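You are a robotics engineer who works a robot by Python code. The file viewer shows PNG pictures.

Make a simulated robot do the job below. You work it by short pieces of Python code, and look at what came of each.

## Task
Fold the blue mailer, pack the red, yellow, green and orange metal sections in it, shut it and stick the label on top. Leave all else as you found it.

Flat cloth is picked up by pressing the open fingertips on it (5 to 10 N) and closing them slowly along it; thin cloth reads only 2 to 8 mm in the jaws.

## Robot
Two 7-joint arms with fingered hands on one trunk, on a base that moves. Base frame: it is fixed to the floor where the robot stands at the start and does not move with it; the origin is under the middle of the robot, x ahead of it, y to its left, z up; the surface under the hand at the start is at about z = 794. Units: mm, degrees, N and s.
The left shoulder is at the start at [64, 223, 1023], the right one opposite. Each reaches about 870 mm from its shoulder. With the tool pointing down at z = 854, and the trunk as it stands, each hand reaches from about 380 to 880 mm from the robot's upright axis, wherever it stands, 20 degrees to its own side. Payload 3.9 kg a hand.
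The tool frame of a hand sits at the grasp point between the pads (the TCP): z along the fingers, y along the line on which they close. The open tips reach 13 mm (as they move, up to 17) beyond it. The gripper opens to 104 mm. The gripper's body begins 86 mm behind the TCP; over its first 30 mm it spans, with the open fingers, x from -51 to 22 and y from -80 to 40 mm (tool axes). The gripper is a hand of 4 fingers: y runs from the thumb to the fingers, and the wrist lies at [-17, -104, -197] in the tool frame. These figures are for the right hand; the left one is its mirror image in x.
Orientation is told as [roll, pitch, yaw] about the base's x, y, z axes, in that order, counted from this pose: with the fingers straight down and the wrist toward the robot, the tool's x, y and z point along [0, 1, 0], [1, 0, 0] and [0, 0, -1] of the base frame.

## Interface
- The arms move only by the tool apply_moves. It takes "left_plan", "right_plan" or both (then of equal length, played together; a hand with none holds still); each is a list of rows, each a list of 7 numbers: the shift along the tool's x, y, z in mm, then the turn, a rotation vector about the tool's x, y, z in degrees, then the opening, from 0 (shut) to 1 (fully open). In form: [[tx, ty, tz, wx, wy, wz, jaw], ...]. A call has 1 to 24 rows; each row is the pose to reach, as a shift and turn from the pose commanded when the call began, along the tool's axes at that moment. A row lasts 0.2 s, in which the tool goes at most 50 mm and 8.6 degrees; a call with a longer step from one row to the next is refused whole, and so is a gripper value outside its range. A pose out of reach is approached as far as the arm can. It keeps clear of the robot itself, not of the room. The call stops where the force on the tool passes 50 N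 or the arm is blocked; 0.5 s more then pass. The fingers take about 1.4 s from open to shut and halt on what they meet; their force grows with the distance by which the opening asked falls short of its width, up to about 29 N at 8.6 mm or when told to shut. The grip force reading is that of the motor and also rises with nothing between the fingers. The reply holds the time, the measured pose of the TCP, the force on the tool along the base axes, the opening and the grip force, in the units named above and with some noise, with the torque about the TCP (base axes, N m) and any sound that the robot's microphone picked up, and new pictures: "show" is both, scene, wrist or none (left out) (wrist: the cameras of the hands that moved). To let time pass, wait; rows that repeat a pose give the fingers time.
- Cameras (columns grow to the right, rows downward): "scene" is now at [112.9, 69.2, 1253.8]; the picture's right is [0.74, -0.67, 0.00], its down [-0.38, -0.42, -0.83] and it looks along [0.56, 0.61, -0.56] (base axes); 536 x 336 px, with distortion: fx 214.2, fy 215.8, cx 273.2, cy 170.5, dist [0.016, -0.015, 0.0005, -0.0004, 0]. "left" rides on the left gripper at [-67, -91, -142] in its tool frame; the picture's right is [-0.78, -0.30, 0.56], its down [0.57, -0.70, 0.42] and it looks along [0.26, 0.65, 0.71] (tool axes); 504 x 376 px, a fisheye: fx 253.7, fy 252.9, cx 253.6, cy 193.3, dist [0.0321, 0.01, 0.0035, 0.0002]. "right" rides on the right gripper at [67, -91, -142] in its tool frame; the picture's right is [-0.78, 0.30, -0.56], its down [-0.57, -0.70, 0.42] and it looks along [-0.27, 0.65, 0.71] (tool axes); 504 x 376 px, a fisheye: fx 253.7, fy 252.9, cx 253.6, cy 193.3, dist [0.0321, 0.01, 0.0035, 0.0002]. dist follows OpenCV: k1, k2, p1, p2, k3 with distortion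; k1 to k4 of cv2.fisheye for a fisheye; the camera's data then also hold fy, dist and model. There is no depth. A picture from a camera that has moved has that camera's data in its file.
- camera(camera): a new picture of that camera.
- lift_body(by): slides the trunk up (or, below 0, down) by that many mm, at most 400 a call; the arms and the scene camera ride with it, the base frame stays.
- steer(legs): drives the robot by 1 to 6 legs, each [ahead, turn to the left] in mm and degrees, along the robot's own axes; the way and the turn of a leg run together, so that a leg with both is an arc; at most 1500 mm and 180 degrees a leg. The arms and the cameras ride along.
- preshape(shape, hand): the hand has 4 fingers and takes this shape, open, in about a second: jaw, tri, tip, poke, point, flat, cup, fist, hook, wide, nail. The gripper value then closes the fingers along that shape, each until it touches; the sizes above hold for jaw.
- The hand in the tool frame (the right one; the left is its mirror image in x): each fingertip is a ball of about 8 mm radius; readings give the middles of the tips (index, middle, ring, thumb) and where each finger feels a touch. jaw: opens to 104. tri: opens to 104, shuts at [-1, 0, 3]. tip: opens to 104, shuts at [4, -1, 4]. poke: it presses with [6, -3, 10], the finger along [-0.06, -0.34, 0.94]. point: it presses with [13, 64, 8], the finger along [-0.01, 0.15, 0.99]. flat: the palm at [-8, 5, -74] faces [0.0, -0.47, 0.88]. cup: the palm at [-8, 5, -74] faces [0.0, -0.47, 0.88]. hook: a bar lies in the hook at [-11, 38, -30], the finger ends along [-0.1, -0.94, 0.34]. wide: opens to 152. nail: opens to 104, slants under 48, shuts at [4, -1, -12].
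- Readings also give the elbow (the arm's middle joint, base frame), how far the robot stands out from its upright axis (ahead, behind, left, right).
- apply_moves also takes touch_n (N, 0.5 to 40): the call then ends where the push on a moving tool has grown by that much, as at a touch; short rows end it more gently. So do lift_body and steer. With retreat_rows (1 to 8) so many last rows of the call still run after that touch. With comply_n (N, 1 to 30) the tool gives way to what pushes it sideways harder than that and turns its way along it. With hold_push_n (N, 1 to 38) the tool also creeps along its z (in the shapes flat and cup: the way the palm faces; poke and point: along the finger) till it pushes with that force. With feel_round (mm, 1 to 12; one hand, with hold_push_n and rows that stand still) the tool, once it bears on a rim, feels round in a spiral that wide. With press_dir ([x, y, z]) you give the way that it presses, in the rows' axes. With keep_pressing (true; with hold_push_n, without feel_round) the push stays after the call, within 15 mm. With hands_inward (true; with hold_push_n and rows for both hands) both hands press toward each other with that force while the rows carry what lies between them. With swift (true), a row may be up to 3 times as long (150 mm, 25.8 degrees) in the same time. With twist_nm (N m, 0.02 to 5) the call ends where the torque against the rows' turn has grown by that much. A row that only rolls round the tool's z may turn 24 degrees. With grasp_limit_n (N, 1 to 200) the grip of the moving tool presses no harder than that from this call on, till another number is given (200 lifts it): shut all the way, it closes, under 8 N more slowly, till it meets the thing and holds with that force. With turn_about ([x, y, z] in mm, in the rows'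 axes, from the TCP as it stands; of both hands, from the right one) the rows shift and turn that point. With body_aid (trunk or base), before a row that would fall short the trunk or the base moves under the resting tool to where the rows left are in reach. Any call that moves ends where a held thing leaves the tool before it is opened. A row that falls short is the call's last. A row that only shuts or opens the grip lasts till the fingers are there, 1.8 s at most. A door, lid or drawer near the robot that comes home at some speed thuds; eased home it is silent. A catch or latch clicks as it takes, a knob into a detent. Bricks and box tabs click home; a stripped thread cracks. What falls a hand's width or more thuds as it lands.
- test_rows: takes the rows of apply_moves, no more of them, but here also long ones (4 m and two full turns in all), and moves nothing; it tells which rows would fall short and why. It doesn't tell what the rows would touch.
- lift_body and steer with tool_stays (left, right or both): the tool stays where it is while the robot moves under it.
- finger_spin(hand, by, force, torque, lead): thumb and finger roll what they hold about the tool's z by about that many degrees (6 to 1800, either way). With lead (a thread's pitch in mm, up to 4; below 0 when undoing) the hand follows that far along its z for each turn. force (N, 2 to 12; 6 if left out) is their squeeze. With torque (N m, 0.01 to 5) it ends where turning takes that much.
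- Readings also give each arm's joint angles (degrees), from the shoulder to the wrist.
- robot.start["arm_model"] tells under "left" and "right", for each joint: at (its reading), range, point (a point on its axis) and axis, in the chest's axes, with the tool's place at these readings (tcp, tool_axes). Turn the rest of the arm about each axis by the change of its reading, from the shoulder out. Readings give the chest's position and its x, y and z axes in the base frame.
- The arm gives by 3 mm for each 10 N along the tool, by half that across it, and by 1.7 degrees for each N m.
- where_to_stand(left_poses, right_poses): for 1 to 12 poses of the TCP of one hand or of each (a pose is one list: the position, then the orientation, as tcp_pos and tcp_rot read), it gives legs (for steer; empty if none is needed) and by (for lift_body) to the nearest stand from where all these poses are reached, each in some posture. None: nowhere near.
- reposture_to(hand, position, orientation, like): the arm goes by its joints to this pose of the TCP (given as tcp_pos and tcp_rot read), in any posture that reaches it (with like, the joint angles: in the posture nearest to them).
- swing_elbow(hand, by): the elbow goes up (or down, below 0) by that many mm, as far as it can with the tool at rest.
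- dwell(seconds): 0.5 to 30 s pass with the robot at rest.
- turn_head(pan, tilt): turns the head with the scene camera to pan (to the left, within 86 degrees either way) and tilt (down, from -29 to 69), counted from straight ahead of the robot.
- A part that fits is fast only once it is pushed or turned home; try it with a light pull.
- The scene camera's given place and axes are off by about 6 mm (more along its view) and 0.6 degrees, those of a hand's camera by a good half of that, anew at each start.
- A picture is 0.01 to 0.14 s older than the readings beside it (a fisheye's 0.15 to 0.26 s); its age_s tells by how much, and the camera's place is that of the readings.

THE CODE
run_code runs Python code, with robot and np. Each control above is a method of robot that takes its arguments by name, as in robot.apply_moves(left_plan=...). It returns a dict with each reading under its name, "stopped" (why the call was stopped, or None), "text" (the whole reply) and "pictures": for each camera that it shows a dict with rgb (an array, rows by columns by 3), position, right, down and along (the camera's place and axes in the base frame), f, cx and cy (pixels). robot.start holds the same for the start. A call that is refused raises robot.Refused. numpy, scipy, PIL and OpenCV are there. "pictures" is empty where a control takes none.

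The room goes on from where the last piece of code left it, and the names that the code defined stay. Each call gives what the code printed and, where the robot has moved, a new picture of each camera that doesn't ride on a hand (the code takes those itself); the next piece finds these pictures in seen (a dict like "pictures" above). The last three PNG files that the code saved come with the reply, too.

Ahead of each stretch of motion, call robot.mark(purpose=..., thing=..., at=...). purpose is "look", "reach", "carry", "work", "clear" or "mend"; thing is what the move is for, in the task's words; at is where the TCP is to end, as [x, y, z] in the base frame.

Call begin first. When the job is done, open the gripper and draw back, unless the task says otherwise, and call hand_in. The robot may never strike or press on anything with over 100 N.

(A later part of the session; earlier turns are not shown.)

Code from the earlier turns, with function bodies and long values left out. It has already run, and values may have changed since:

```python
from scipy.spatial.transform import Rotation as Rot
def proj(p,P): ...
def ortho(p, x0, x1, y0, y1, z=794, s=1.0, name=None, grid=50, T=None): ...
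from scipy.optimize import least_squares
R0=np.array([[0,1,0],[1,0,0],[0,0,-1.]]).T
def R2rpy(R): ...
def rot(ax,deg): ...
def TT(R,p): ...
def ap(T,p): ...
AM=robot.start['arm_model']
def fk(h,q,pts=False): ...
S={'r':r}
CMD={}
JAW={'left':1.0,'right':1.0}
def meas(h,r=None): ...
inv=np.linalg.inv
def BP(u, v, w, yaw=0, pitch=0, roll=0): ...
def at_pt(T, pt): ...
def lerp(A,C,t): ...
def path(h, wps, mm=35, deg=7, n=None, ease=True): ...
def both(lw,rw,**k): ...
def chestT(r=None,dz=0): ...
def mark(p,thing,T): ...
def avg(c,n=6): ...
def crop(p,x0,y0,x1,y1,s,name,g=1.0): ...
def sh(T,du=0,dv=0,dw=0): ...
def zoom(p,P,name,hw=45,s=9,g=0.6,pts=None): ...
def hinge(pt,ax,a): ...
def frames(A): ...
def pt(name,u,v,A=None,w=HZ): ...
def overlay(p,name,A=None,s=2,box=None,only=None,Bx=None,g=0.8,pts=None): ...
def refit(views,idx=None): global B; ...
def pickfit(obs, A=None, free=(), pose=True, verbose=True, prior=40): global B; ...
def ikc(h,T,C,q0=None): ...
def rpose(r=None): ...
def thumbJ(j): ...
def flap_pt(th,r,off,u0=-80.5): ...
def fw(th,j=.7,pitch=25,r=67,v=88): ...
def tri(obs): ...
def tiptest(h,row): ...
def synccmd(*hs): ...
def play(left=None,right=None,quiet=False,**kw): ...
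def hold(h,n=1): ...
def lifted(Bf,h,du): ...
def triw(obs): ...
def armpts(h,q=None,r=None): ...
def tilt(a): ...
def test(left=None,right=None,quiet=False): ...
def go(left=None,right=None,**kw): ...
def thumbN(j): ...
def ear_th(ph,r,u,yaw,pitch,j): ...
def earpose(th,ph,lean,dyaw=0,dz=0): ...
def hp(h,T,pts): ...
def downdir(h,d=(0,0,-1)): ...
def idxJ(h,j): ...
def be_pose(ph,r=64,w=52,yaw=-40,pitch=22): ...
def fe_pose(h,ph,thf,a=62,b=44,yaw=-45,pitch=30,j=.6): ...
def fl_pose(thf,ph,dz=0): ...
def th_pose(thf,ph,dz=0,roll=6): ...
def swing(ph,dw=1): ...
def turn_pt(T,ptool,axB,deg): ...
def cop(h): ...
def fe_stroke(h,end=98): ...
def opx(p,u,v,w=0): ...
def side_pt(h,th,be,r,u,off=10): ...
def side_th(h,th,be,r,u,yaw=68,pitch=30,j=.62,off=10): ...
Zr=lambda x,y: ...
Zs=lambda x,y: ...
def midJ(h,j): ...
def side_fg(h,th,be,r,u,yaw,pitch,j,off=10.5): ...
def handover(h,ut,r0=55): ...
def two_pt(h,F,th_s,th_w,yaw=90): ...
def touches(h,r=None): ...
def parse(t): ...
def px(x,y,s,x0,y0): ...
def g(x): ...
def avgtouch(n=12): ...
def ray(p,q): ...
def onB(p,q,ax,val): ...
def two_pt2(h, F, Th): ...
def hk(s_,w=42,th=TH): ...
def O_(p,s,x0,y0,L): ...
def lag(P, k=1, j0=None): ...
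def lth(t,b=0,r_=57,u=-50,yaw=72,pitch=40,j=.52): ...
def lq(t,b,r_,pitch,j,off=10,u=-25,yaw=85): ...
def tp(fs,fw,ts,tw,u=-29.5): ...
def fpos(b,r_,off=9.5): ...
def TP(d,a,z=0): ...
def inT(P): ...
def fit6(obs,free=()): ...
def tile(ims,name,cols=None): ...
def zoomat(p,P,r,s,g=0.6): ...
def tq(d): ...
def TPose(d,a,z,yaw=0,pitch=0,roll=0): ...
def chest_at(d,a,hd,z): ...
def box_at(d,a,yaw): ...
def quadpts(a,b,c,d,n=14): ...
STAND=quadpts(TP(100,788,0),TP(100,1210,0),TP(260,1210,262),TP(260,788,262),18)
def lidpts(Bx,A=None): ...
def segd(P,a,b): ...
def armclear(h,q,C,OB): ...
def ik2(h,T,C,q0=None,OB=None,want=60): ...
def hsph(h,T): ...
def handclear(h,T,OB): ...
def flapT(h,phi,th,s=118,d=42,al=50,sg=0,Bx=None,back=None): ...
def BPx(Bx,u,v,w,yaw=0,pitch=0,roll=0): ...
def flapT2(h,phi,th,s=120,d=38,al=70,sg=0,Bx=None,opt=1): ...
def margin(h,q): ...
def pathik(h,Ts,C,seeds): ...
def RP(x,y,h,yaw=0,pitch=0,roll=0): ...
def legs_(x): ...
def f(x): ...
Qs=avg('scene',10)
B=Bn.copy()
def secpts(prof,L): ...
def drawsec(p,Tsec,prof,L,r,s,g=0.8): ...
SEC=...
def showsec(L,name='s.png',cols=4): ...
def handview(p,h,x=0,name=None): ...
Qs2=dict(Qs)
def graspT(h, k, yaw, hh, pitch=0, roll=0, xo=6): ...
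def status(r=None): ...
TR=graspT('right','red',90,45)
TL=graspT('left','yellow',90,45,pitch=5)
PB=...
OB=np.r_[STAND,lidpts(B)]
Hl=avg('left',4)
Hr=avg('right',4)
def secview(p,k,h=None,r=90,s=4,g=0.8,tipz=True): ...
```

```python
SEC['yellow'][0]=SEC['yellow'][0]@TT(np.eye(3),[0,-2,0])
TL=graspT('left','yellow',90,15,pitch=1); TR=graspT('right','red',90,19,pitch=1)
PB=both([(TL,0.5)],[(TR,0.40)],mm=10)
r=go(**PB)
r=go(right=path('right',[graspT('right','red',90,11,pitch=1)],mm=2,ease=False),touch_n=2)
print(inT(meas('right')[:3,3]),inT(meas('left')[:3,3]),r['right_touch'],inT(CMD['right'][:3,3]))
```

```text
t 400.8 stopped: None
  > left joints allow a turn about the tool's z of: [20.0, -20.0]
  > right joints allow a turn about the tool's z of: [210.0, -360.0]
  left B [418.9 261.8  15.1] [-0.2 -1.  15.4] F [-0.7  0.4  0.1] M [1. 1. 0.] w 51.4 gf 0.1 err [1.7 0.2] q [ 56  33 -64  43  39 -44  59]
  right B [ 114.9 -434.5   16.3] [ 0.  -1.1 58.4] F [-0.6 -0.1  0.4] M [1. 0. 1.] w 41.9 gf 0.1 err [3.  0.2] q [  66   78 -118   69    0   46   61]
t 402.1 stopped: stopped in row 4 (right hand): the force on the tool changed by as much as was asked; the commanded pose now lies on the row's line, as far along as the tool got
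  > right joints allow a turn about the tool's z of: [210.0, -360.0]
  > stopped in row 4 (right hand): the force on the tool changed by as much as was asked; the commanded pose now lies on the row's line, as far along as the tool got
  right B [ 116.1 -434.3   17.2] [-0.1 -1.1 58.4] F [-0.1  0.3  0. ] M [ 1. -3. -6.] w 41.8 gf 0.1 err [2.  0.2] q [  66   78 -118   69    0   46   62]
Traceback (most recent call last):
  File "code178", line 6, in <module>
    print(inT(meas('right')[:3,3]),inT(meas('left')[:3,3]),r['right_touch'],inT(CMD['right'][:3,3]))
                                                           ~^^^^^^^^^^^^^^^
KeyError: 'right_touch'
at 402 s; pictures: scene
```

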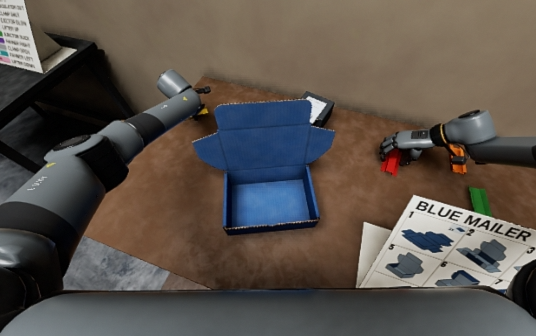

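```python
print(inT(meas('right')[:3,3]),inT(CMD['right'][:3,3]),inT(meas('left')[:3,3]))
print(S['r']['text'])
Hl=avg('left',4); Hr=avg('right',4)
tile([secview(Hr,'red'),secview(Hl,'yellow',g=1.0)],'s.png')
Qs=avg('scene',6); crop(Qs,360,110,440,190,9,'l.png',0.7)
```

```text
[535.4 852.1  17.2] [534.  851.7  18.6] [521.1  92.4  19.4]
clock: 402.1
left_tcp_pos: [738.4, 832.5, 812.3]
left_tcp_rot: [-0.1, -1.0, 59.8]
left_ft_force: [0.0, 0.1, 0.7]
left_moment: [-0.01, -0.01, 0.02]
left_grip_width: 51.4
left_finger_force: 0.0
left_shape: jaw
left_fingertips: [[-9.1, 33.4, 3.4], [11.0, 33.4, 5.0], [32.2, 34.1, 0.9], [-0.7, -35.6, 2.3]]
left_joint angles: [55.8, 33.2, -63.6, 43.3, 39.2, -44.2, 58.8]
left_elbow: [390.5, 556.6, 1094.6]
right_tcp_pos: [1010.5, 123.0, 810.1]
right_tcp_rot: [-0.1, -1.1, 102.8]
right_ft_force: [-0.3, 0.1, 0.0]
right_moment: [0.03, -0.01, -0.06]
right_grip_width: 41.8
right_finger_force: 0.1
right_shape: jaw
right_fingertips: [[9.5, 28.6, 4.2], [-11.3, 29.1, 4.2], [-31.8, 29.0, 0.9], [-0.3, -30.0, 3.2]]
right_joint angles: [65.7, 77.7, -117.9, 69.3, 0.1, 45.5, 61.5]
right_elbow: [809.7, -112.5, 1218.1]
right joints allow a turn about the tool's z of: [210.0, -360.0]
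trunk travel left (down, up): [-665.0, 275.0]
robot x, y, heading: [332.1, 103.3, 39.2]
stands out: [838.0, 235.0, 383.0, 593.0]
chest position: [334.0, 103.9, 1216.9]
chest axes: [[0.7748, 0.6322, -0.0002], [-0.6322, 0.7748, 0.0001], [0.0002, 0.0, 1.0]]
head pan, tilt: [0.0, 58.0]
stopped in row 4 (right hand): the force on the tool changed by as much as was asked; the commanded pose now lies on the row's line, as far along as the tool got
at 402 s; pictures: s.png, l.png
```

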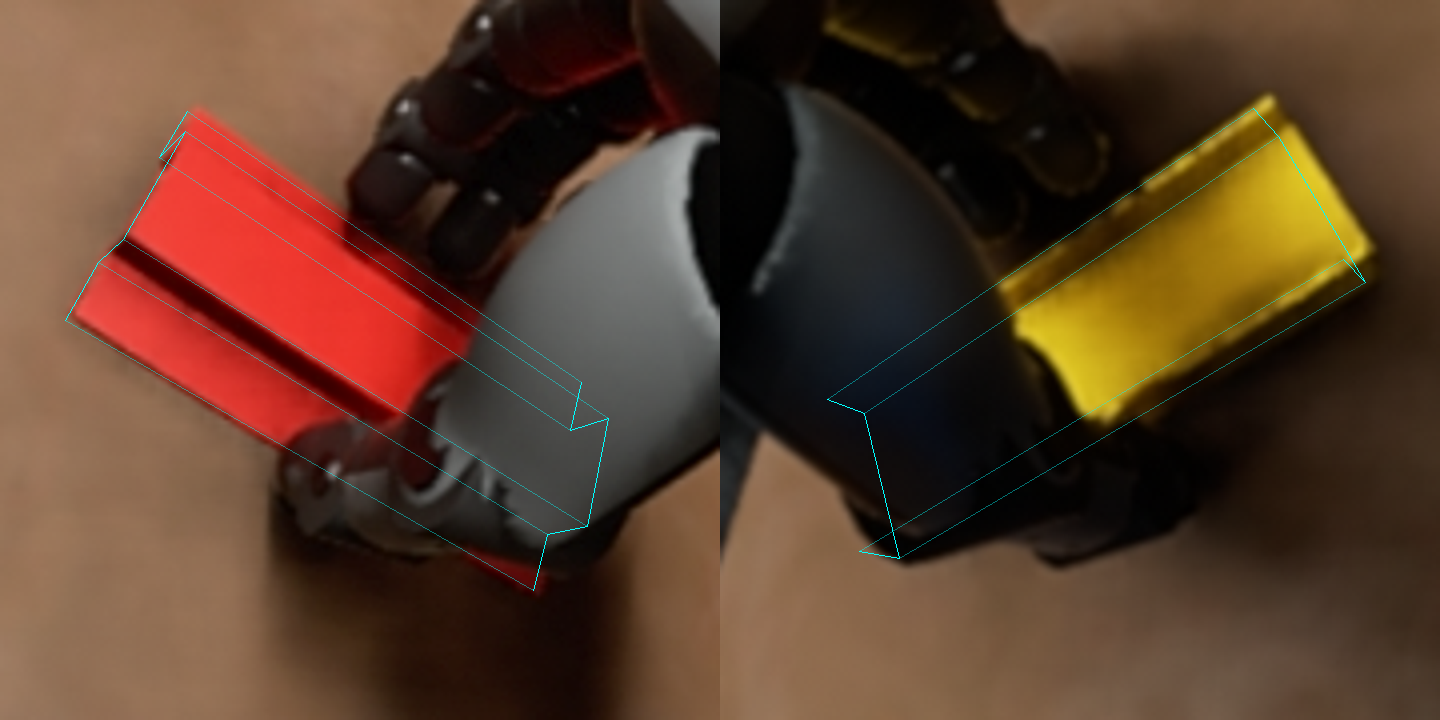

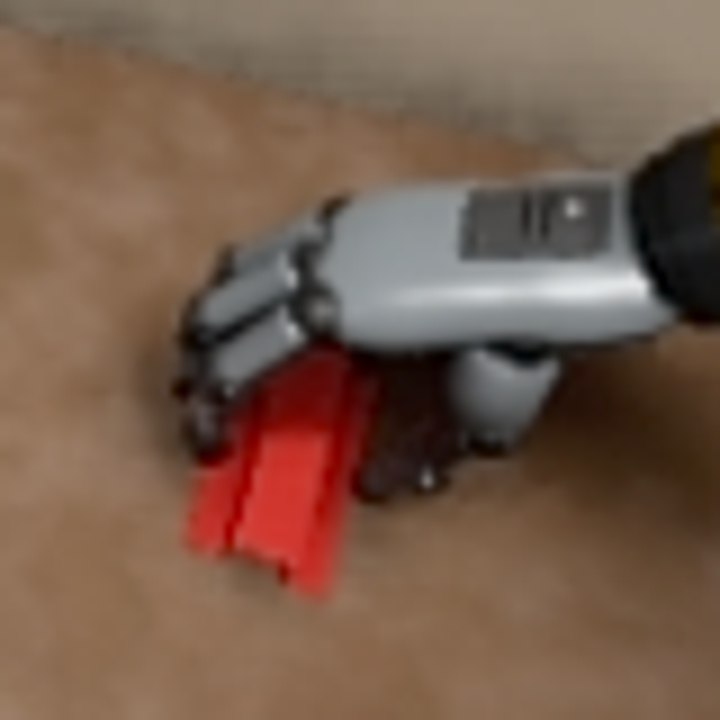

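```python
L_=CMD['left']; R_=CMD['right']
r=go(left=[(L_,0.47),(L_,0.45),(L_,0.45),(L_,0.45),(L_,0.0)],right=[(R_,0.35),(R_,0.33),(R_,0.33),(R_,0.33),(R_,0.0)],hold_push_n=2,grasp_limit_n=15)
for h in ('left','right'): print(inT(meas(h)[:3,3]),inT(CMD[h][:3,3]),r[h+'_fingertips'])
Hl=avg('left',4); Hr=avg('right',4)
tile([secview(Hr,'red'),secview(Hl,'yellow',g=1.0)],'s.png')
```

```text
t 404.8 stopped: None
  > left_mean force: [0.02, -0.19, 0.8]
  > left_touch: [[-8.4, 16.1, 3.8], [10.9, 16.3, 3.1], [30.9, 15.6, 2.9], [-0.2, -22.2, 3.1]]
  > right_mean force: [0.18, -0.17, 2.56]
  > right_touch: [[8.9, 13.3, 5.1], [-11.1, 11.8, 5.4], [-30.7, 10.8, 5.3], [-0.3, -13.5, 7.9]]
  > left joints allow a turn about the tool's z of: [20.0, -20.0]
  > right joints allow a turn about the tool's z of: [210.0, -360.0]
  left B [418.9 263.   15.5] [-0.2 -0.9 15.5] F [-0.1 -0.1  1.9] M [-1. -1.  0.] w 30.9 gf 14.7 err [2.3 0.1] q [ 56  32 -64  42  39 -44  58]
  right B [ 114.6 -433.6   17.7] [-0.1 -0.9 58.5] F [ 0.1 -0.5  4.5] M [-1.  1.  4.] w 18.2 gf 8.4 err [1.1 0.3] q [  66   78 -118   69    0   45   61]
[522.5  92.   15.5] [522.5  91.9  13.2] [[-9.1, 20.9, 4.0], [10.7, 22.2, 3.3], [31.6, 21.6, 0.4], [0.6, -27.4, 3.3]]
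[533.8 852.2  17.7] [533.8 851.9  16.6] [[8.0, 18.0, 4.1], [-10.9, 17.5, 4.3], [-31.1, 14.9, 0.3], [-0.8, -17.3, 3.3]]
at 405 s; pictures: scene, s.png
```

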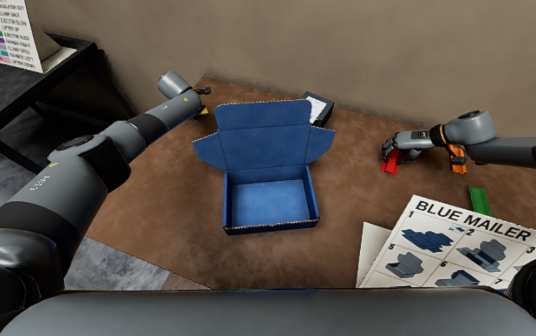

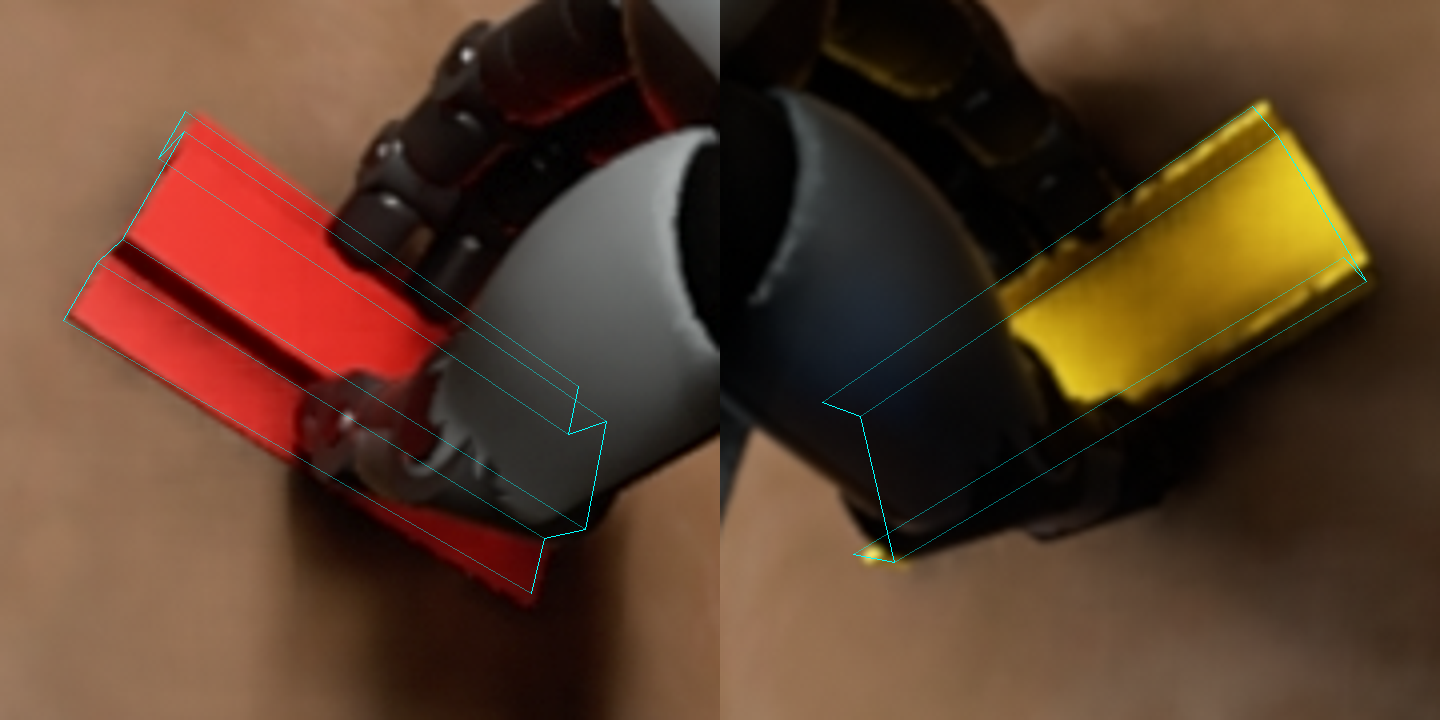

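```python
R_=CMD['right']; R2=R_@TT(rot('x',1e-9),[0,0,3.0])
r=go(right=[(R_@TT(np.eye(3),[0,0,0.4]),0.28),(R_@TT(np.eye(3),[0,0,1.2]),0.28),(R2,0.28),(R2,0.0)],grasp_limit_n=15)
print(inT(meas('right')[:3,3]),r['right_fingertips'])
```

```text
t 406.9 stopped: None
  > left_touch: [[-9.7, 15.8, 4.0], [11.1, 16.4, 3.2], [30.8, 16.4, 1.0], [0.3, -22.9, 4.2]]
  > right_touch: [[11.5, 16.5, 10.3], [-11.3, 11.3, 3.3], [-30.2, 10.1, 4.1], [-6.7, -25.8, 12.0]]
  > right joints allow a turn about the tool's z of: [210.0, -360.0]
  right B [ 115.3 -432.9   16.3] [-0.1 -1.3 58.4] F [0.1 0.1 3.3] M [ 5. -5. -1.] w 23.3 gf 15.0 err [2.8 0.4] q [  65   78 -118   69    0   45   61]
[534.1 851.2  16.3] [[8.0, 18.0, 4.1], [-11.1, 17.1, 3.6], [-31.1, 15.0, 0.4], [0.0, -24.7, 3.6]]
at 407 s; pictures: scene
```

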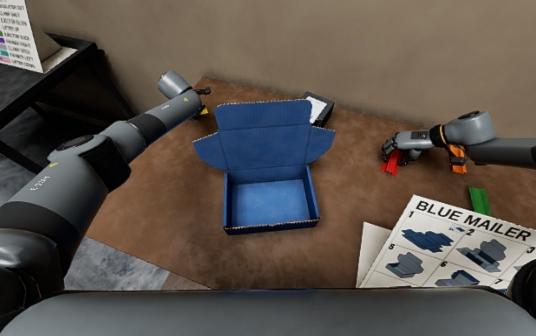

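```python
R_=CMD['right']
mark('carry','red metal section',BP(-3,3,17,90))
r=go(right=[(R_@TT(np.eye(3),[0,0,-0.7]),0),(R_@TT(np.eye(3),[0,0,-1.4]),0)],grasp_limit_n=20)
print(inT(meas('right')[:3,3]),r['right_fingertips'])
Hr=avg('right',4); secview(Hr,'red',g=0.6).save('s.png')
```

```text
t 407.6 stopped: None
  > left_touch: [[-9.3, 16.3, 4.2], [11.7, 16.4, 2.7], [31.1, 16.1, 3.0], [0.3, -23.1, 3.5]]
  > right_touch: [[8.2, 12.6, 5.2], [-10.9, 10.7, 4.3], [-31.2, 10.5, 3.0], [-7.3, -26.6, 11.8]]
  > right joints allow a turn about the tool's z of: [210.0, -360.0]
  right B [ 114.7 -432.8   16.1] [-0.1 -0.9 58.3] F [ 0.6 -0.7  1.7] M [-10.   3.  -6.] w 19.5 gf 20.2 err [1.2 0.2] q [  65   78 -118   69    0   45   61]
[533.6 851.4  16.1] [[7.6, 16.8, 3.6], [-11.1, 17.1, 3.6], [-31.1, 15.0, 0.4], [-0.7, -23.3, 2.4]]
at 408 s; pictures: scene, s.png
```

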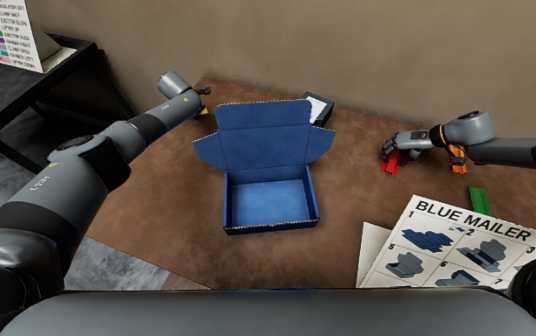

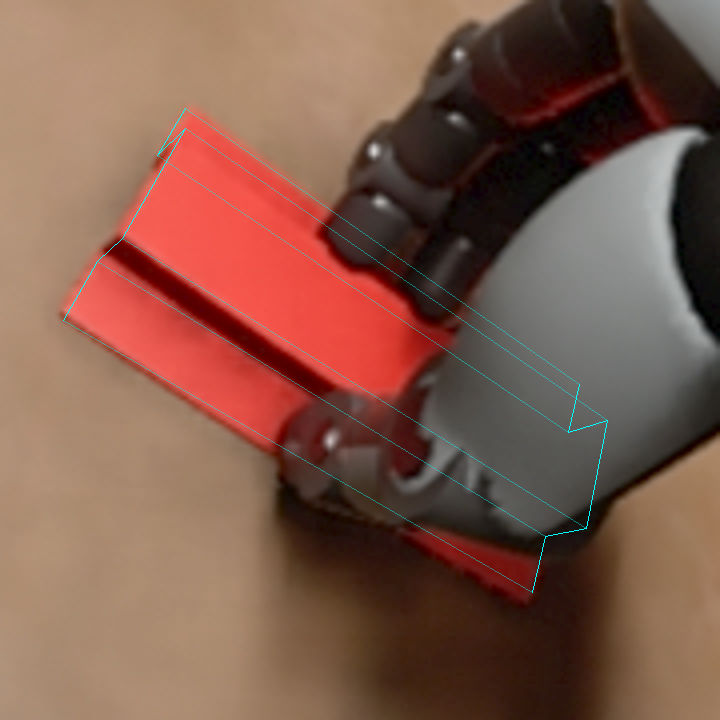

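```python
R_=CMD['right']; L_=CMD['left']
r=go(right=[(sh(R_,0,0,z),0) for z in (3,8,15,22)],left=[(sh(L_,0,0,z),0) for z in (3,8,15,22)])
for h in ('left','right'): print(inT(meas(h)[:3,3]),r[h+'_fingertips'])
Hl=avg('left',4); Hr=avg('right',4)
for k,T in (('red',R_),('yellow',L_)): pass
GR={'red':inv(sh(R_,0,0,-1.3))@SEC['red'][0],'yellow':inv(sh(L_,0,0,0))@SEC['yellow'][0]}
def heldview(p,k,h,g=0.8): return drawsec(p,meas(h)@GR[k],*SEC[k][1:],90,4,g)
tile([heldview(Hr,'red','right',0.6),heldview(Hl,'yellow','left',0.8)],'s.png')
```

```text
t 408.8 stopped: None
  > left_touch: [[-9.2, 16.1, 4.7], [11.4, 16.1, 3.3], [31.3, 15.9, 3.0], [0.4, -21.2, 3.2]]
  > right_touch: [[10.4, 11.6, 10.9], [-15.2, 13.3, 11.6], -, [-7.0, -11.3, 10.8]]
  > left joints allow a turn about the tool's z of: [30.0, -30.0]
  > right joints allow a turn about the tool's z of: [200.0, -290.0]
  left B [419.3 263.7  34.2] [ 0.  -1.  15.4] F [-0.1 -0.  -0.3] M [-4. -2. -4.] w 31.6 gf 15.1 err [1.2 0.1] q [ 56  35 -62  47  39 -47  59]
  right B [ 113.6 -433.9   35.9] [ 0.  -1.2 58.4] F [-0.3 -0.4 -0.8] M [ 1. -2.  2.] w 13.3 gf 20.1 err [1.6 0.3] q [  68   80 -118   72   -2   46   64]
[522.6  91.2  34.2] [[-9.1, 20.9, 4.0], [10.7, 22.2, 3.3], [31.6, 21.6, 0.4], [0.1, -26.8, 2.6]]
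[533.1 852.8  35.9] [[8.3, 10.7, 2.6], [-11.9, 15.4, 3.7], [-30.6, 9.4, -0.7], [-0.9, -9.7, 1.0]]
at 409 s; pictures: scene, s.png
```

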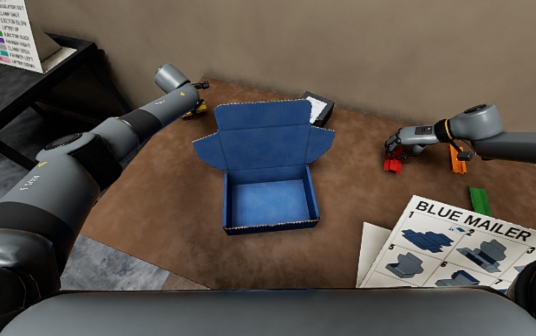

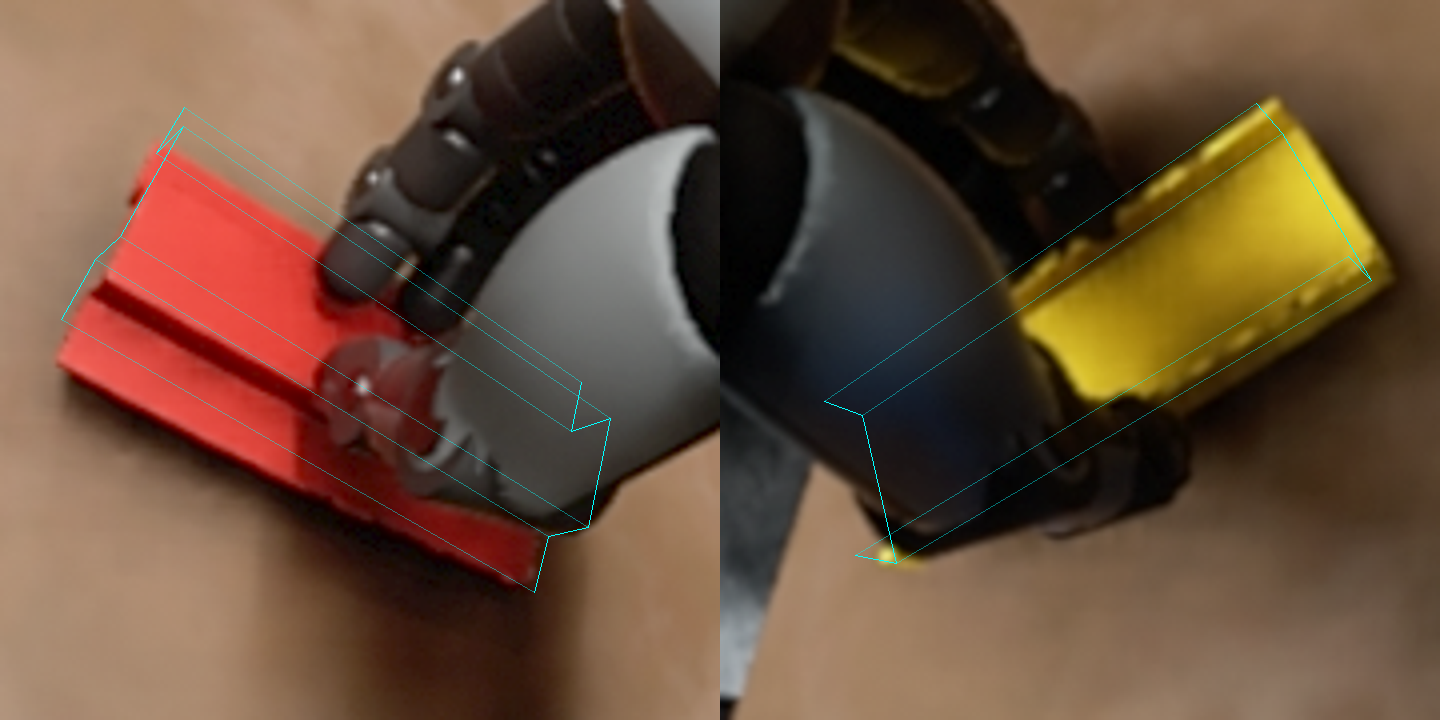

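```python
Hr=avg('right',6); Qs=avg('scene',6)
a,oa=zoomat(Hr,meas('right')[:3,3],100,5,0.5); b,ob=zoomat(Qs,meas('right')[:3,3],25,20,0.6); print(oa,ob)
tile([a,b],'s.png')
```

```text
(156, 143) (371, 131)
at 409 s; pictures: s.png
```

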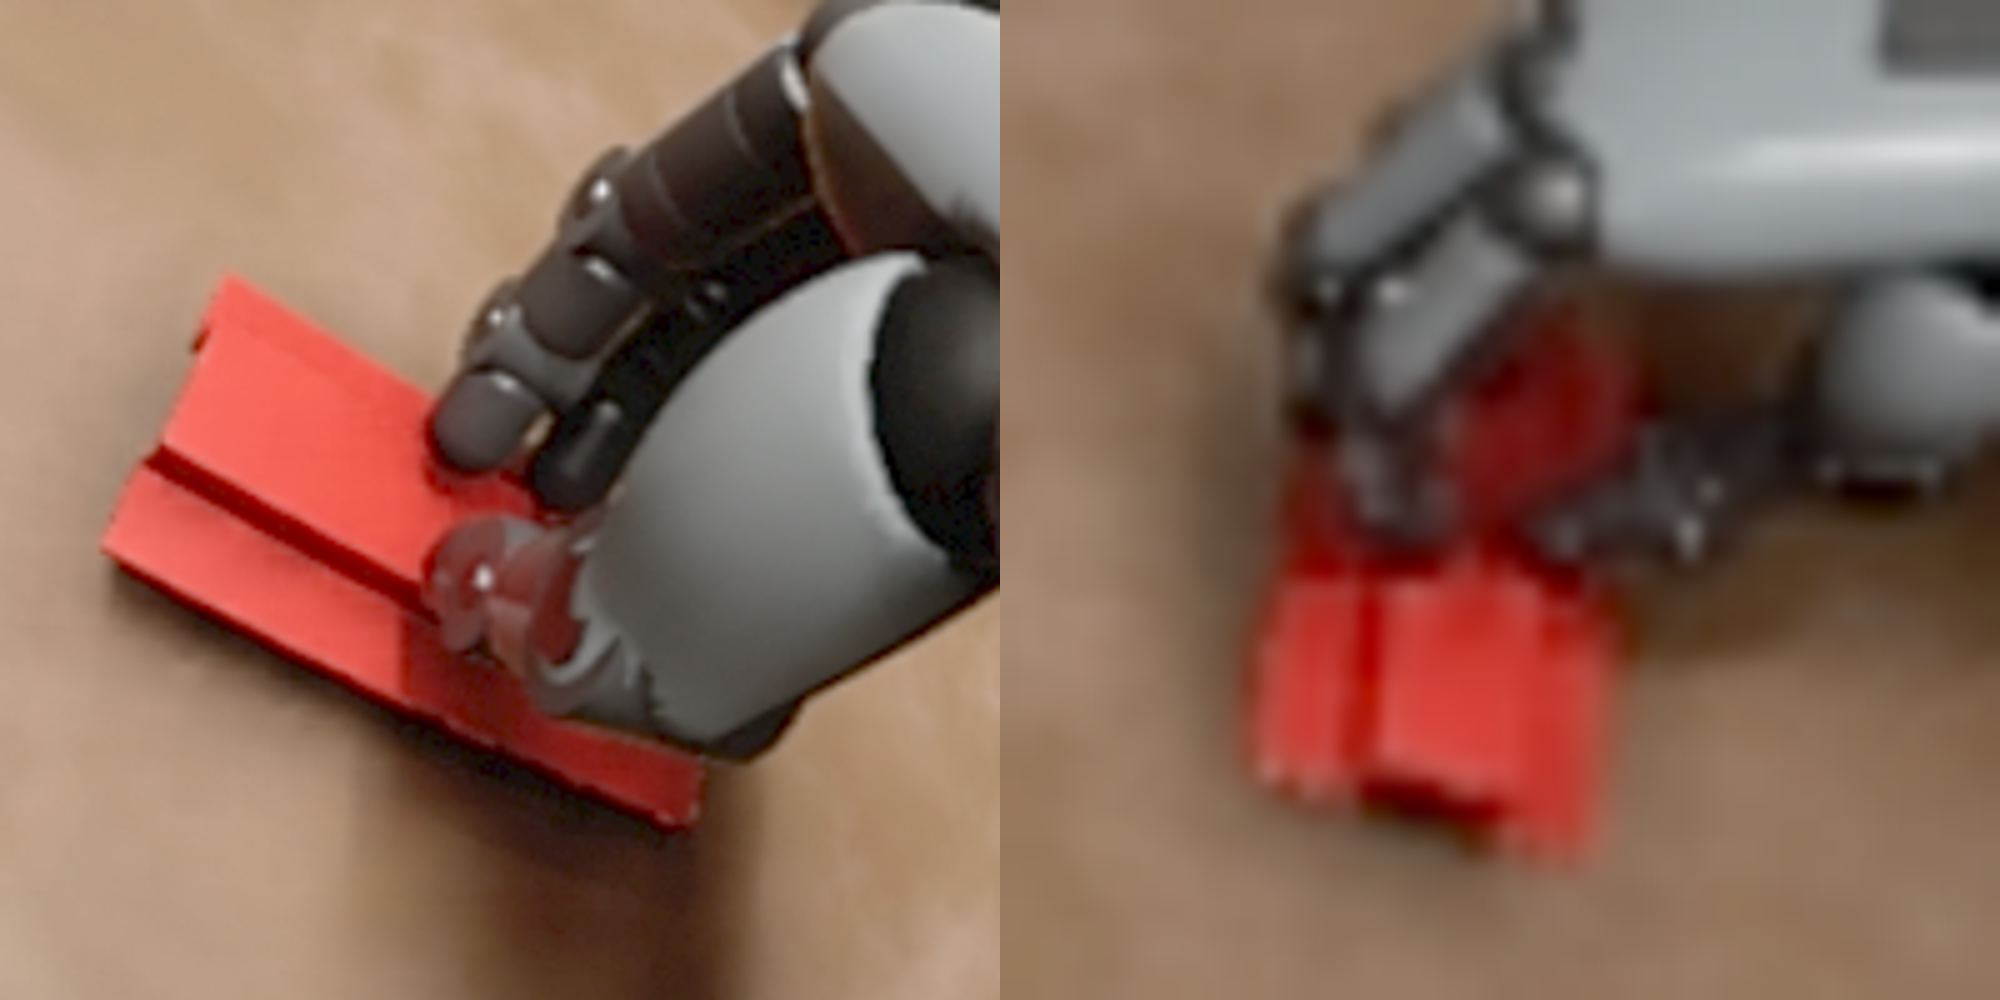

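```python
def fitsec(T0,obs,prior=30):
    def get(x): return T0@TT(Rot.from_rotvec(np.radians(x[3:6])).as_matrix(),x[:3])
    def f(x): return np.r_[np.concatenate([proj(p,ap(get(x),P))[0]-(np.array(o)+np.array(q)/s-.5) for p,o,s,q,P in obs]),x/prior]
    s=least_squares(f,np.zeros(6)); print(np.round(s.x,1),np.round(s.fun[:-6],1)); return get(s.x)
Tred=fitsec(meas('right')@GR['red'],[(Hr,oa,5,(228,272),(-55,26,1)),(Hr,oa,5,(102,548),(-55,-26,1)),(Hr,oa,5,(162,443),(-55,-13,10)),(Hr,oa,5,(690,828),(55,-26,1)),(Qs,ob,20,(250,780),(-55,26,1)),(Qs,ob,20,(595,868),(-55,-26,1))])
print(inT(Tred[:3,3]),ap(inv(meas('right')),ap(Tred,[[0,13,10],[0,-13,10],[-55,0,0],[55,0,0]])))
print(ap(inv(meas('right'))@Tred,[0,0,0]))
```

```text
[ 1.7 -0.6 -8.7 -3.4  0.5  4.1] [-0.3 -0.   0.3 -0.7 -0.2  0.7  0.   0.1  0.3 -0.7 -0.2 -0.5]
[540.9 854.1  13.5] [[ -7.1  12.9  13.4]
 [ -9.  -13.   11.4]
 [ 46.9  -4.7  21.7]
 [-62.8   3.   23. ]]
[-8.  -0.8 22.3]
at 409 s; pictures: none, as the robot has not moved
```

```python
STAND=np.r_[quadpts(TP(100,788,0),TP(100,1210,0),TP(260,1210,262),TP(260,788,262),18),quadpts(TP(290,788,0),TP(290,1210,0),TP(205,1210,170),TP(205,788,170),10)]
OB=np.r_[STAND,lidpts(B)]
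GR['red']=inv(meas('right'))@Tred
def placeT(k,u,v,w,yaw,tilt=0):
    # hand pose that puts section k's underside middle at (u,v,w) with its axis at that yaw
    return B@TT(rot('z',yaw+1e-9)@rot('x',tilt+1e-9),[u,v,w])@inv(GR[k])
TR1=placeT('red',10,-225,16,-3,-3)
TL1=placeT('yellow',5,265,95,180)
print(inv(B)@TR1,np.round(R2rpy((inv(B)@TL1)[:3,:3])))
mid=lerp(CMD['left'],TL1,0.55); q=ap(inv(B),mid[:3,3]); mid=sh(mid,0,300-q[1],15)
PB=both([sh(lerp(CMD['left'],mid,0.15),0,0,12),mid,TL1],[TR1],mm=36,deg=8)
for h in PB: print(h,len(PB[h]),[round(handclear(h,T,OB)) for T,_ in PB[h]])
for h,qq in (('left',None),('right',None)):
    q=np.array(S['r'][h+'_joint angles']); cs=[]
    for T,_ in PB[h][1::3]+PB[h][-1:]:
        q,e,_=ik2(h,T,chestT(),q); cs.append(round(armclear(h,q,chestT(),OB)))
    print(h,cs,np.round(q))
print(test(**PB))
```

```text
[[  -1.     0.1    0.     1.9]
 [   0.1    1.     0.  -223.7]
 [  -0.     0.    -1.    38.3]
 [   0.     0.     0.     1. ]] [ -0.  -1. -90.]
left 15 [164, 150, 122, 92, 74, 70, 82, 103, 106, 75, 46, 27, 26, 44, 59]
right 15 [178, 168, 157, 141, 125, 110, 96, 83, 71, 59, 50, 44, 41, 33, 26]
left [114, 137, 140, 134, 135, 137] [-21.  88.   3. 133. 112. -55. -62.]
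right [72, 45, 32, 25, 15, 13] [ 29.  82. -63. 104. -58.  44.  92.]
test 15 ['every row is in reach']
True
at 409 s; pictures: scene
```

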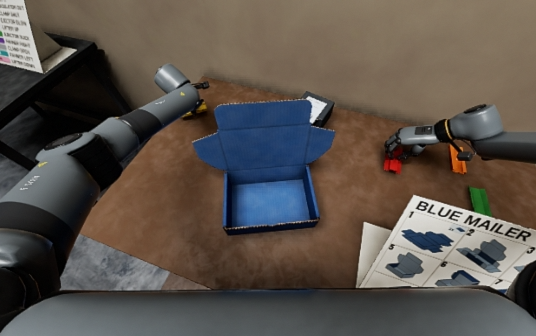

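```python
TR1=placeT('red',60,-320,18,-18,-3)
TL1=placeT('yellow',-3,280,100,180)
mid=lerp(CMD['left'],TL1,0.6); q=ap(inv(B),mid[:3,3]); mid=sh(mid,0,335-q[1],15)
PB=both([sh(lerp(CMD['left'],mid,0.15),0,0,12),mid,TL1],[TR1],mm=40,deg=8.2)
for h in PB: print(h,len(PB[h]),[round(handclear(h,T,OB)) for T,_ in PB[h]])
r=go(**PB); status(); print(r['right_fingertips'])
Hr=avg('right',4); Hl=avg('left',4)
tile([heldview(Hr,'red','right',0.6),heldview(Hl,'yellow','left',0.8)],'s.png')
```

```text
left 15 [164, 151, 122, 96, 84, 89, 107, 132, 130, 99, 71, 53, 49, 62, 74]
right 15 [180, 174, 168, 162, 156, 149, 140, 131, 123, 114, 106, 98, 90, 83, 79]
t 412.3 stopped: None
  > left_touch: [[-9.4, 16.9, 4.0], [10.7, 18.0, 5.7], [30.8, 18.0, 6.4], [1.8, -21.0, 2.5]]
  > right_touch: [[9.1, 11.2, 11.1], [-14.8, 12.9, 11.4], -, [-7.4, -11.9, 10.1]]
  > left joints allow a turn about the tool's z of: [160.0, -40.0]
  > right joints allow a turn about the tool's z of: [180.0, -330.0]
  left B [ -9.2 278.2 112.7] [ -0.1  -1.  -90.4] F [ 0.1 -0.4 -0.3] M [-1.  2. -2.] w 29.2 gf 14.8 err [1.4 0.3] q [ 24 112 -47 134 136 -40 -79]
  right B [  53.  -317.6   39.7] [-0.5 -1.3 67.7] F [-0.4 -0.  -0.6] M [0. 0. 1.] w 13.3 gf 19.8 err [1.3 0.3] q [  72   88 -119   98  -15   32   67]
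left tcp [126.5 255.4 112.7] elbow [-183.7  138.7  516.7] arm clear 154 hand clear 73 chest 1216.0
right tcp [429.8 772.1  39.7] elbow [ 240.2 1033.5  459.2] arm clear 74 hand clear 80 chest 1216.0
[[8.3, 10.7, 2.6], [-10.8, 15.9, 4.2], [-30.6, 9.4, -0.7], [-0.9, -9.7, 1.0]]
at 412 s; pictures: scene, s.png
```

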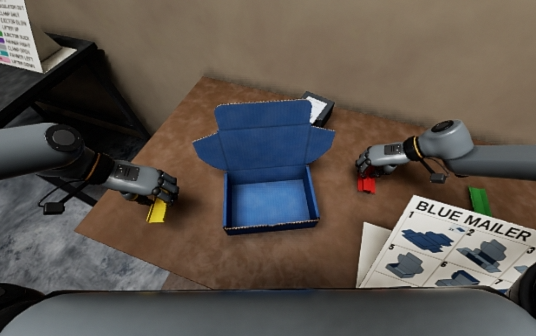

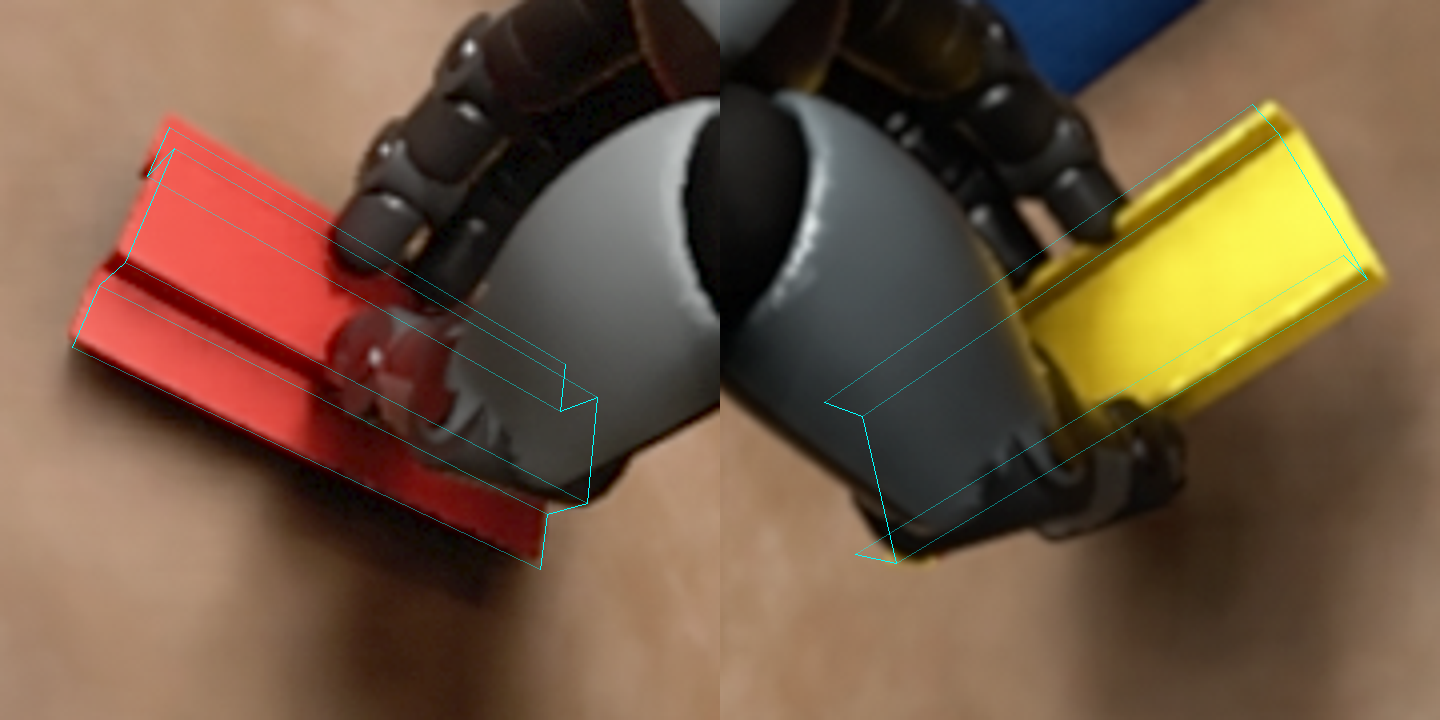

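```python
W=[placeT('red',20,-250,70,-8,-3),placeT('red',-3,-170,102,0,-3),placeT('red',-5,-70,100,0,-3),placeT('red',-4,-10,75,0,-2),placeT('red',-3,3,35,0,-1),placeT('red',-3,3,10,0,0)]
P=path('right',W,mm=34)
print([round(handclear('right',T,OB)) for T,_ in P])
mark('carry','red metal section',placeT('red',-3,3,3,0))
r=go(right=P); status()
if not r['stopped']:
    r=go(right=path('right',[placeT('red',-3,3,-2,0,0)],mm=2.5,ease=False),touch_n=1.5)
    print(ap(inv(B)@CMD['right']@GR['red'],[0,0,0]),r['right_fingertips'])
Hr=avg('right',4); crop(Hr,0,0,504,376,2,'r.png',0.6)
```

```text
[64, 43, 33, 26, 10, -7, 5, 33, 57, 61, 62, 60, 51, 47]
t 415.6 stopped: None
  > left_touch: [[-9.0, 16.8, 4.4], [10.3, 16.6, 4.8], [30.7, 16.6, 7.2], [0.5, -21.8, 2.8]]
  > right_touch: [[7.5, 10.7, 10.7], [-16.0, 13.7, 11.8], -, [-7.9, -12.2, 10.0]]
  > right joints allow a turn about the tool's z of: [150.0, -300.0]
  right B [-10.5   2.8  33.9] [-0.1 -4.5 85.8] F [0.1 0.2 0.1] M [-1. -1.  0.] w 13.2 gf 20.0 err [1.7 0.3] q [  80   53 -118  110  -43    9  107]
left tcp [126.8 255.3 112.8] elbow [-178.9  139.4  519.3] arm clear 154 hand clear 73 chest 1216.5
right tcp [239.3 506.7  33.9] elbow [332.3 882.4 427. ] arm clear 43 hand clear 48 chest 1216.5
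t 417.1 stopped: stopped in row 5 (right hand): the force on the tool changed by as much as was asked; the commanded pose now lies on the row's line, as far along as the tool got
  > left_touch: [[-8.9, 16.5, 3.8], [11.4, 17.1, 5.0], [31.4, 17.0, 7.7], [0.2, -21.5, 3.4]]
  > right_touch: [[7.4, 11.5, 10.8], [-16.2, 12.8, 11.6], -, [-7.2, -11.3, 10.7]]
  > right joints allow a turn about the tool's z of: [150.0, -300.0]
  > stopped in row 5 (right hand): the force on the tool changed by as much as was asked; the commanded pose now lies on the row's line, as far along as the tool got
  right B [-10.5   2.6  28.3] [-0.4 -4.4 86. ] F [-0.1  0.1  0. ] M [ 1. -1.  2.] w 13.2 gf 19.8 err [0.8 0.1] q [  80   53 -118  109  -43    9  106]
[-2.8  3.2  5.3] [[8.3, 10.7, 2.6], [-10.8, 15.9, 4.2], [-30.6, 9.4, -0.7], [-0.9, -9.7, 1.0]]
at 417 s; pictures: scene, r.png
```

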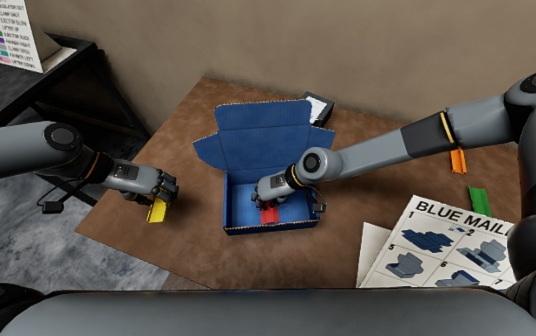

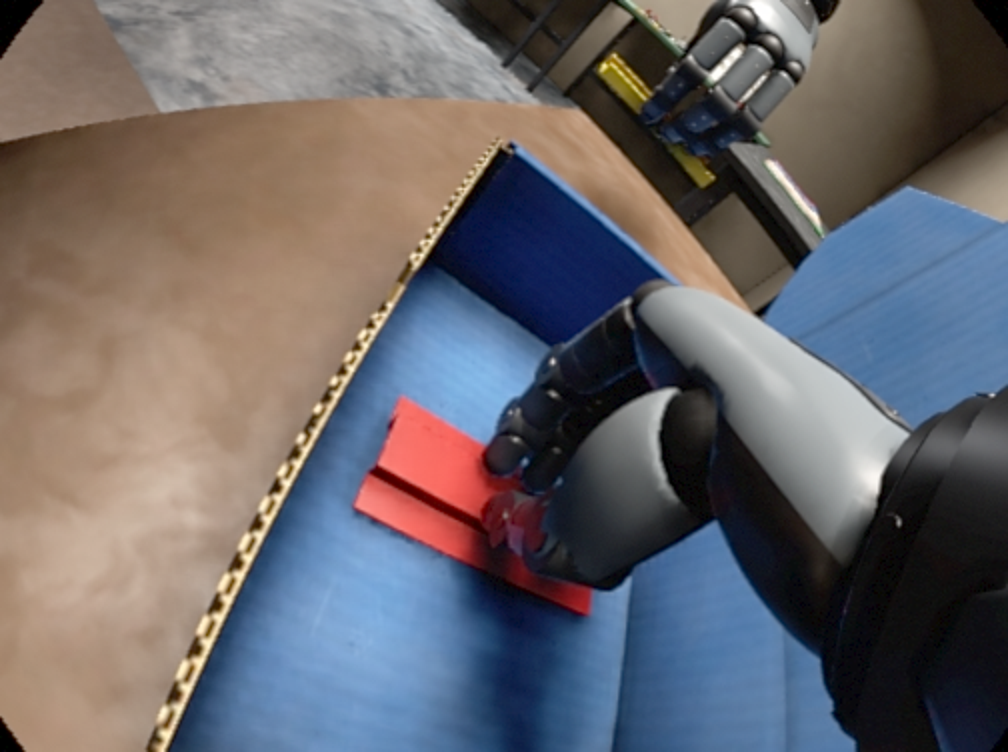

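```python
def handclear2(h,T,OB):
    c,r=hsph(h,T); D=np.linalg.norm(c[:,None]-OB[None],axis=2)-r[:,None]; i,j=np.unravel_index(D.argmin(),D.shape); return round(D.min()),i,('stand' if j<len(STAND) else 'box')
print([handclear2('right',T,OB) for T,_ in P[3:8]])
def ikfollow(h,P,q=None,C=None):
    # least-change tracking, as the arm tends to do
    q=np.array(S['r'][h+'_joint angles']) if q is None else q; C=chestT() if C is None else C; rg=np.array(AM[h]['range']); mid=rg.mean(1); half=(rg[:,1]-rg[:,0])/2; out=[]
    for T,_ in P:
        Tc=inv(C)@T; qp=q.copy()
        def f(q):
            F=fk(h,q); return np.r_[F[:3,3]-Tc[:3,3],Rot.from_matrix(F[:3,:3]@Tc[:3,:3].T).as_rotvec()*300,0.01*(q-qp),0.25*((q-mid)/half)**3]
        s=least_squares(f,np.clip(q,rg[:,0]+3,rg[:,1]-3),bounds=(rg[:,0]+1,rg[:,1]-1),max_nfev=30); q=s.x
        out.append((q,np.linalg.norm(s.fun[:6]),armclear(h,q,C,OB)))
    return out
T0=CMD['right']
TG=graspT('right','green',-90,120,pitch=1)
WR=[(sh(T0,0,0,40),0.32),(sh(T0,-3,-10,100),0.35),(BP(-5,-90,175,72),0.4),(BP(15,-225,210,35),0.45),(TPose(450,900,200,-20),0.5),(TG,0.58)]
JAW0=JAW['right']; JAW['right']=0.3; PR=path('right',WR,mm=45,deg=8.3); JAW['right']=JAW0
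print(len(PR),[handclear2('right',T,OB) for T,_ in PR[::2]])
o=ikfollow('right',PR+[(graspT('right','green',-90,z,pitch=1),0) for z in (60,14)]); print([round(c) for q,e,c in o],np.round(o[-1][0]),max(e for q,e,c in o))
print(test(right=PR+[(graspT('right','green',-90,14,pitch=1),0.58)]))
```

```text
[(26, np.int64(3), 'stand'), (10, np.int64(3), 'stand'), (-7, np.int64(3), 'stand'), (5, np.int64(3), 'stand'), (33, np.int64(3), 'stand')]
30 [(52, np.int64(4), 'box'), (60, np.int64(0), 'box'), (50, np.int64(4), 'box'), (32, np.int64(4), 'box'), (32, np.int64(4), 'box'), (52, np.int64(4), 'box'), (62, np.int64(3), 'stand'), (63, np.int64(3), 'stand'), (73, np.int64(3), 'stand'), (95, np.int64(3), 'stand'), (108, np.int64(2), 'stand'), (103, np.int64(2), 'stand'), (106, np.int64(2), 'stand'), (118, np.int64(2), 'stand'), (139, np.int64(2), 'stand')]
[53, 54, 61, 67, 82, 91, 79, 72, 71, 76, 75, 75, 74, 75, 76, 78, 80, 84, 89, 94, 97, 95, 96, 97, 101, 104, 102, 100, 96, 92, 45, 12] [  7.  88. -46.  97.  49. -75. 135.] 4.640170139087525
test 31 ['every row is in reach']
True
at 417 s; pictures: scene
```

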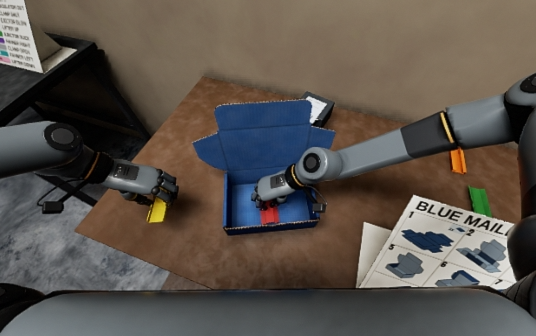

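```python
mark('clear','red metal section',PR[13][0])
r=go(right=[(sh(T0,0,0,-1.5),0.0),(sh(T0,0,0,-1.5),0.3)]+PR[:14]); status()
Hl=avg('left',4); Qs=avg('scene',4)
a,oa=zoomat(Qs,B[:3,3],60,8,0.7)
tile([a,heldview(Hl,'yellow','left',0.8)],'s.png')
```

```text
t 423.9 stopped: None
  > left_touch: [[-9.4, 17.2, 4.0], [11.2, 17.2, 5.6], [30.5, 17.6, 7.0], [0.1, -20.3, 3.0]]
  > right joints allow a turn about the tool's z of: [0.0, -360.0]
  right B [  15.2 -305.2  204.1] [-0.1  0.6  5.5] F [-0.9  0.6 -0.7] M [-9. -2. -5.] w 47.4 gf 0.0 err [2.5 0.6] q [  0 144 -31 134 -40   2 166]
left tcp [126.  254.4 114.6] elbow [-181.3  139.2  516.8] arm clear 155 hand clear 74 chest 1217.0
right tcp [390.2 776.4 204.1] elbow [118.7 991.2 646.9] arm clear 75 hand clear 61 chest 1217.0
at 424 s; pictures: scene, s.png
```

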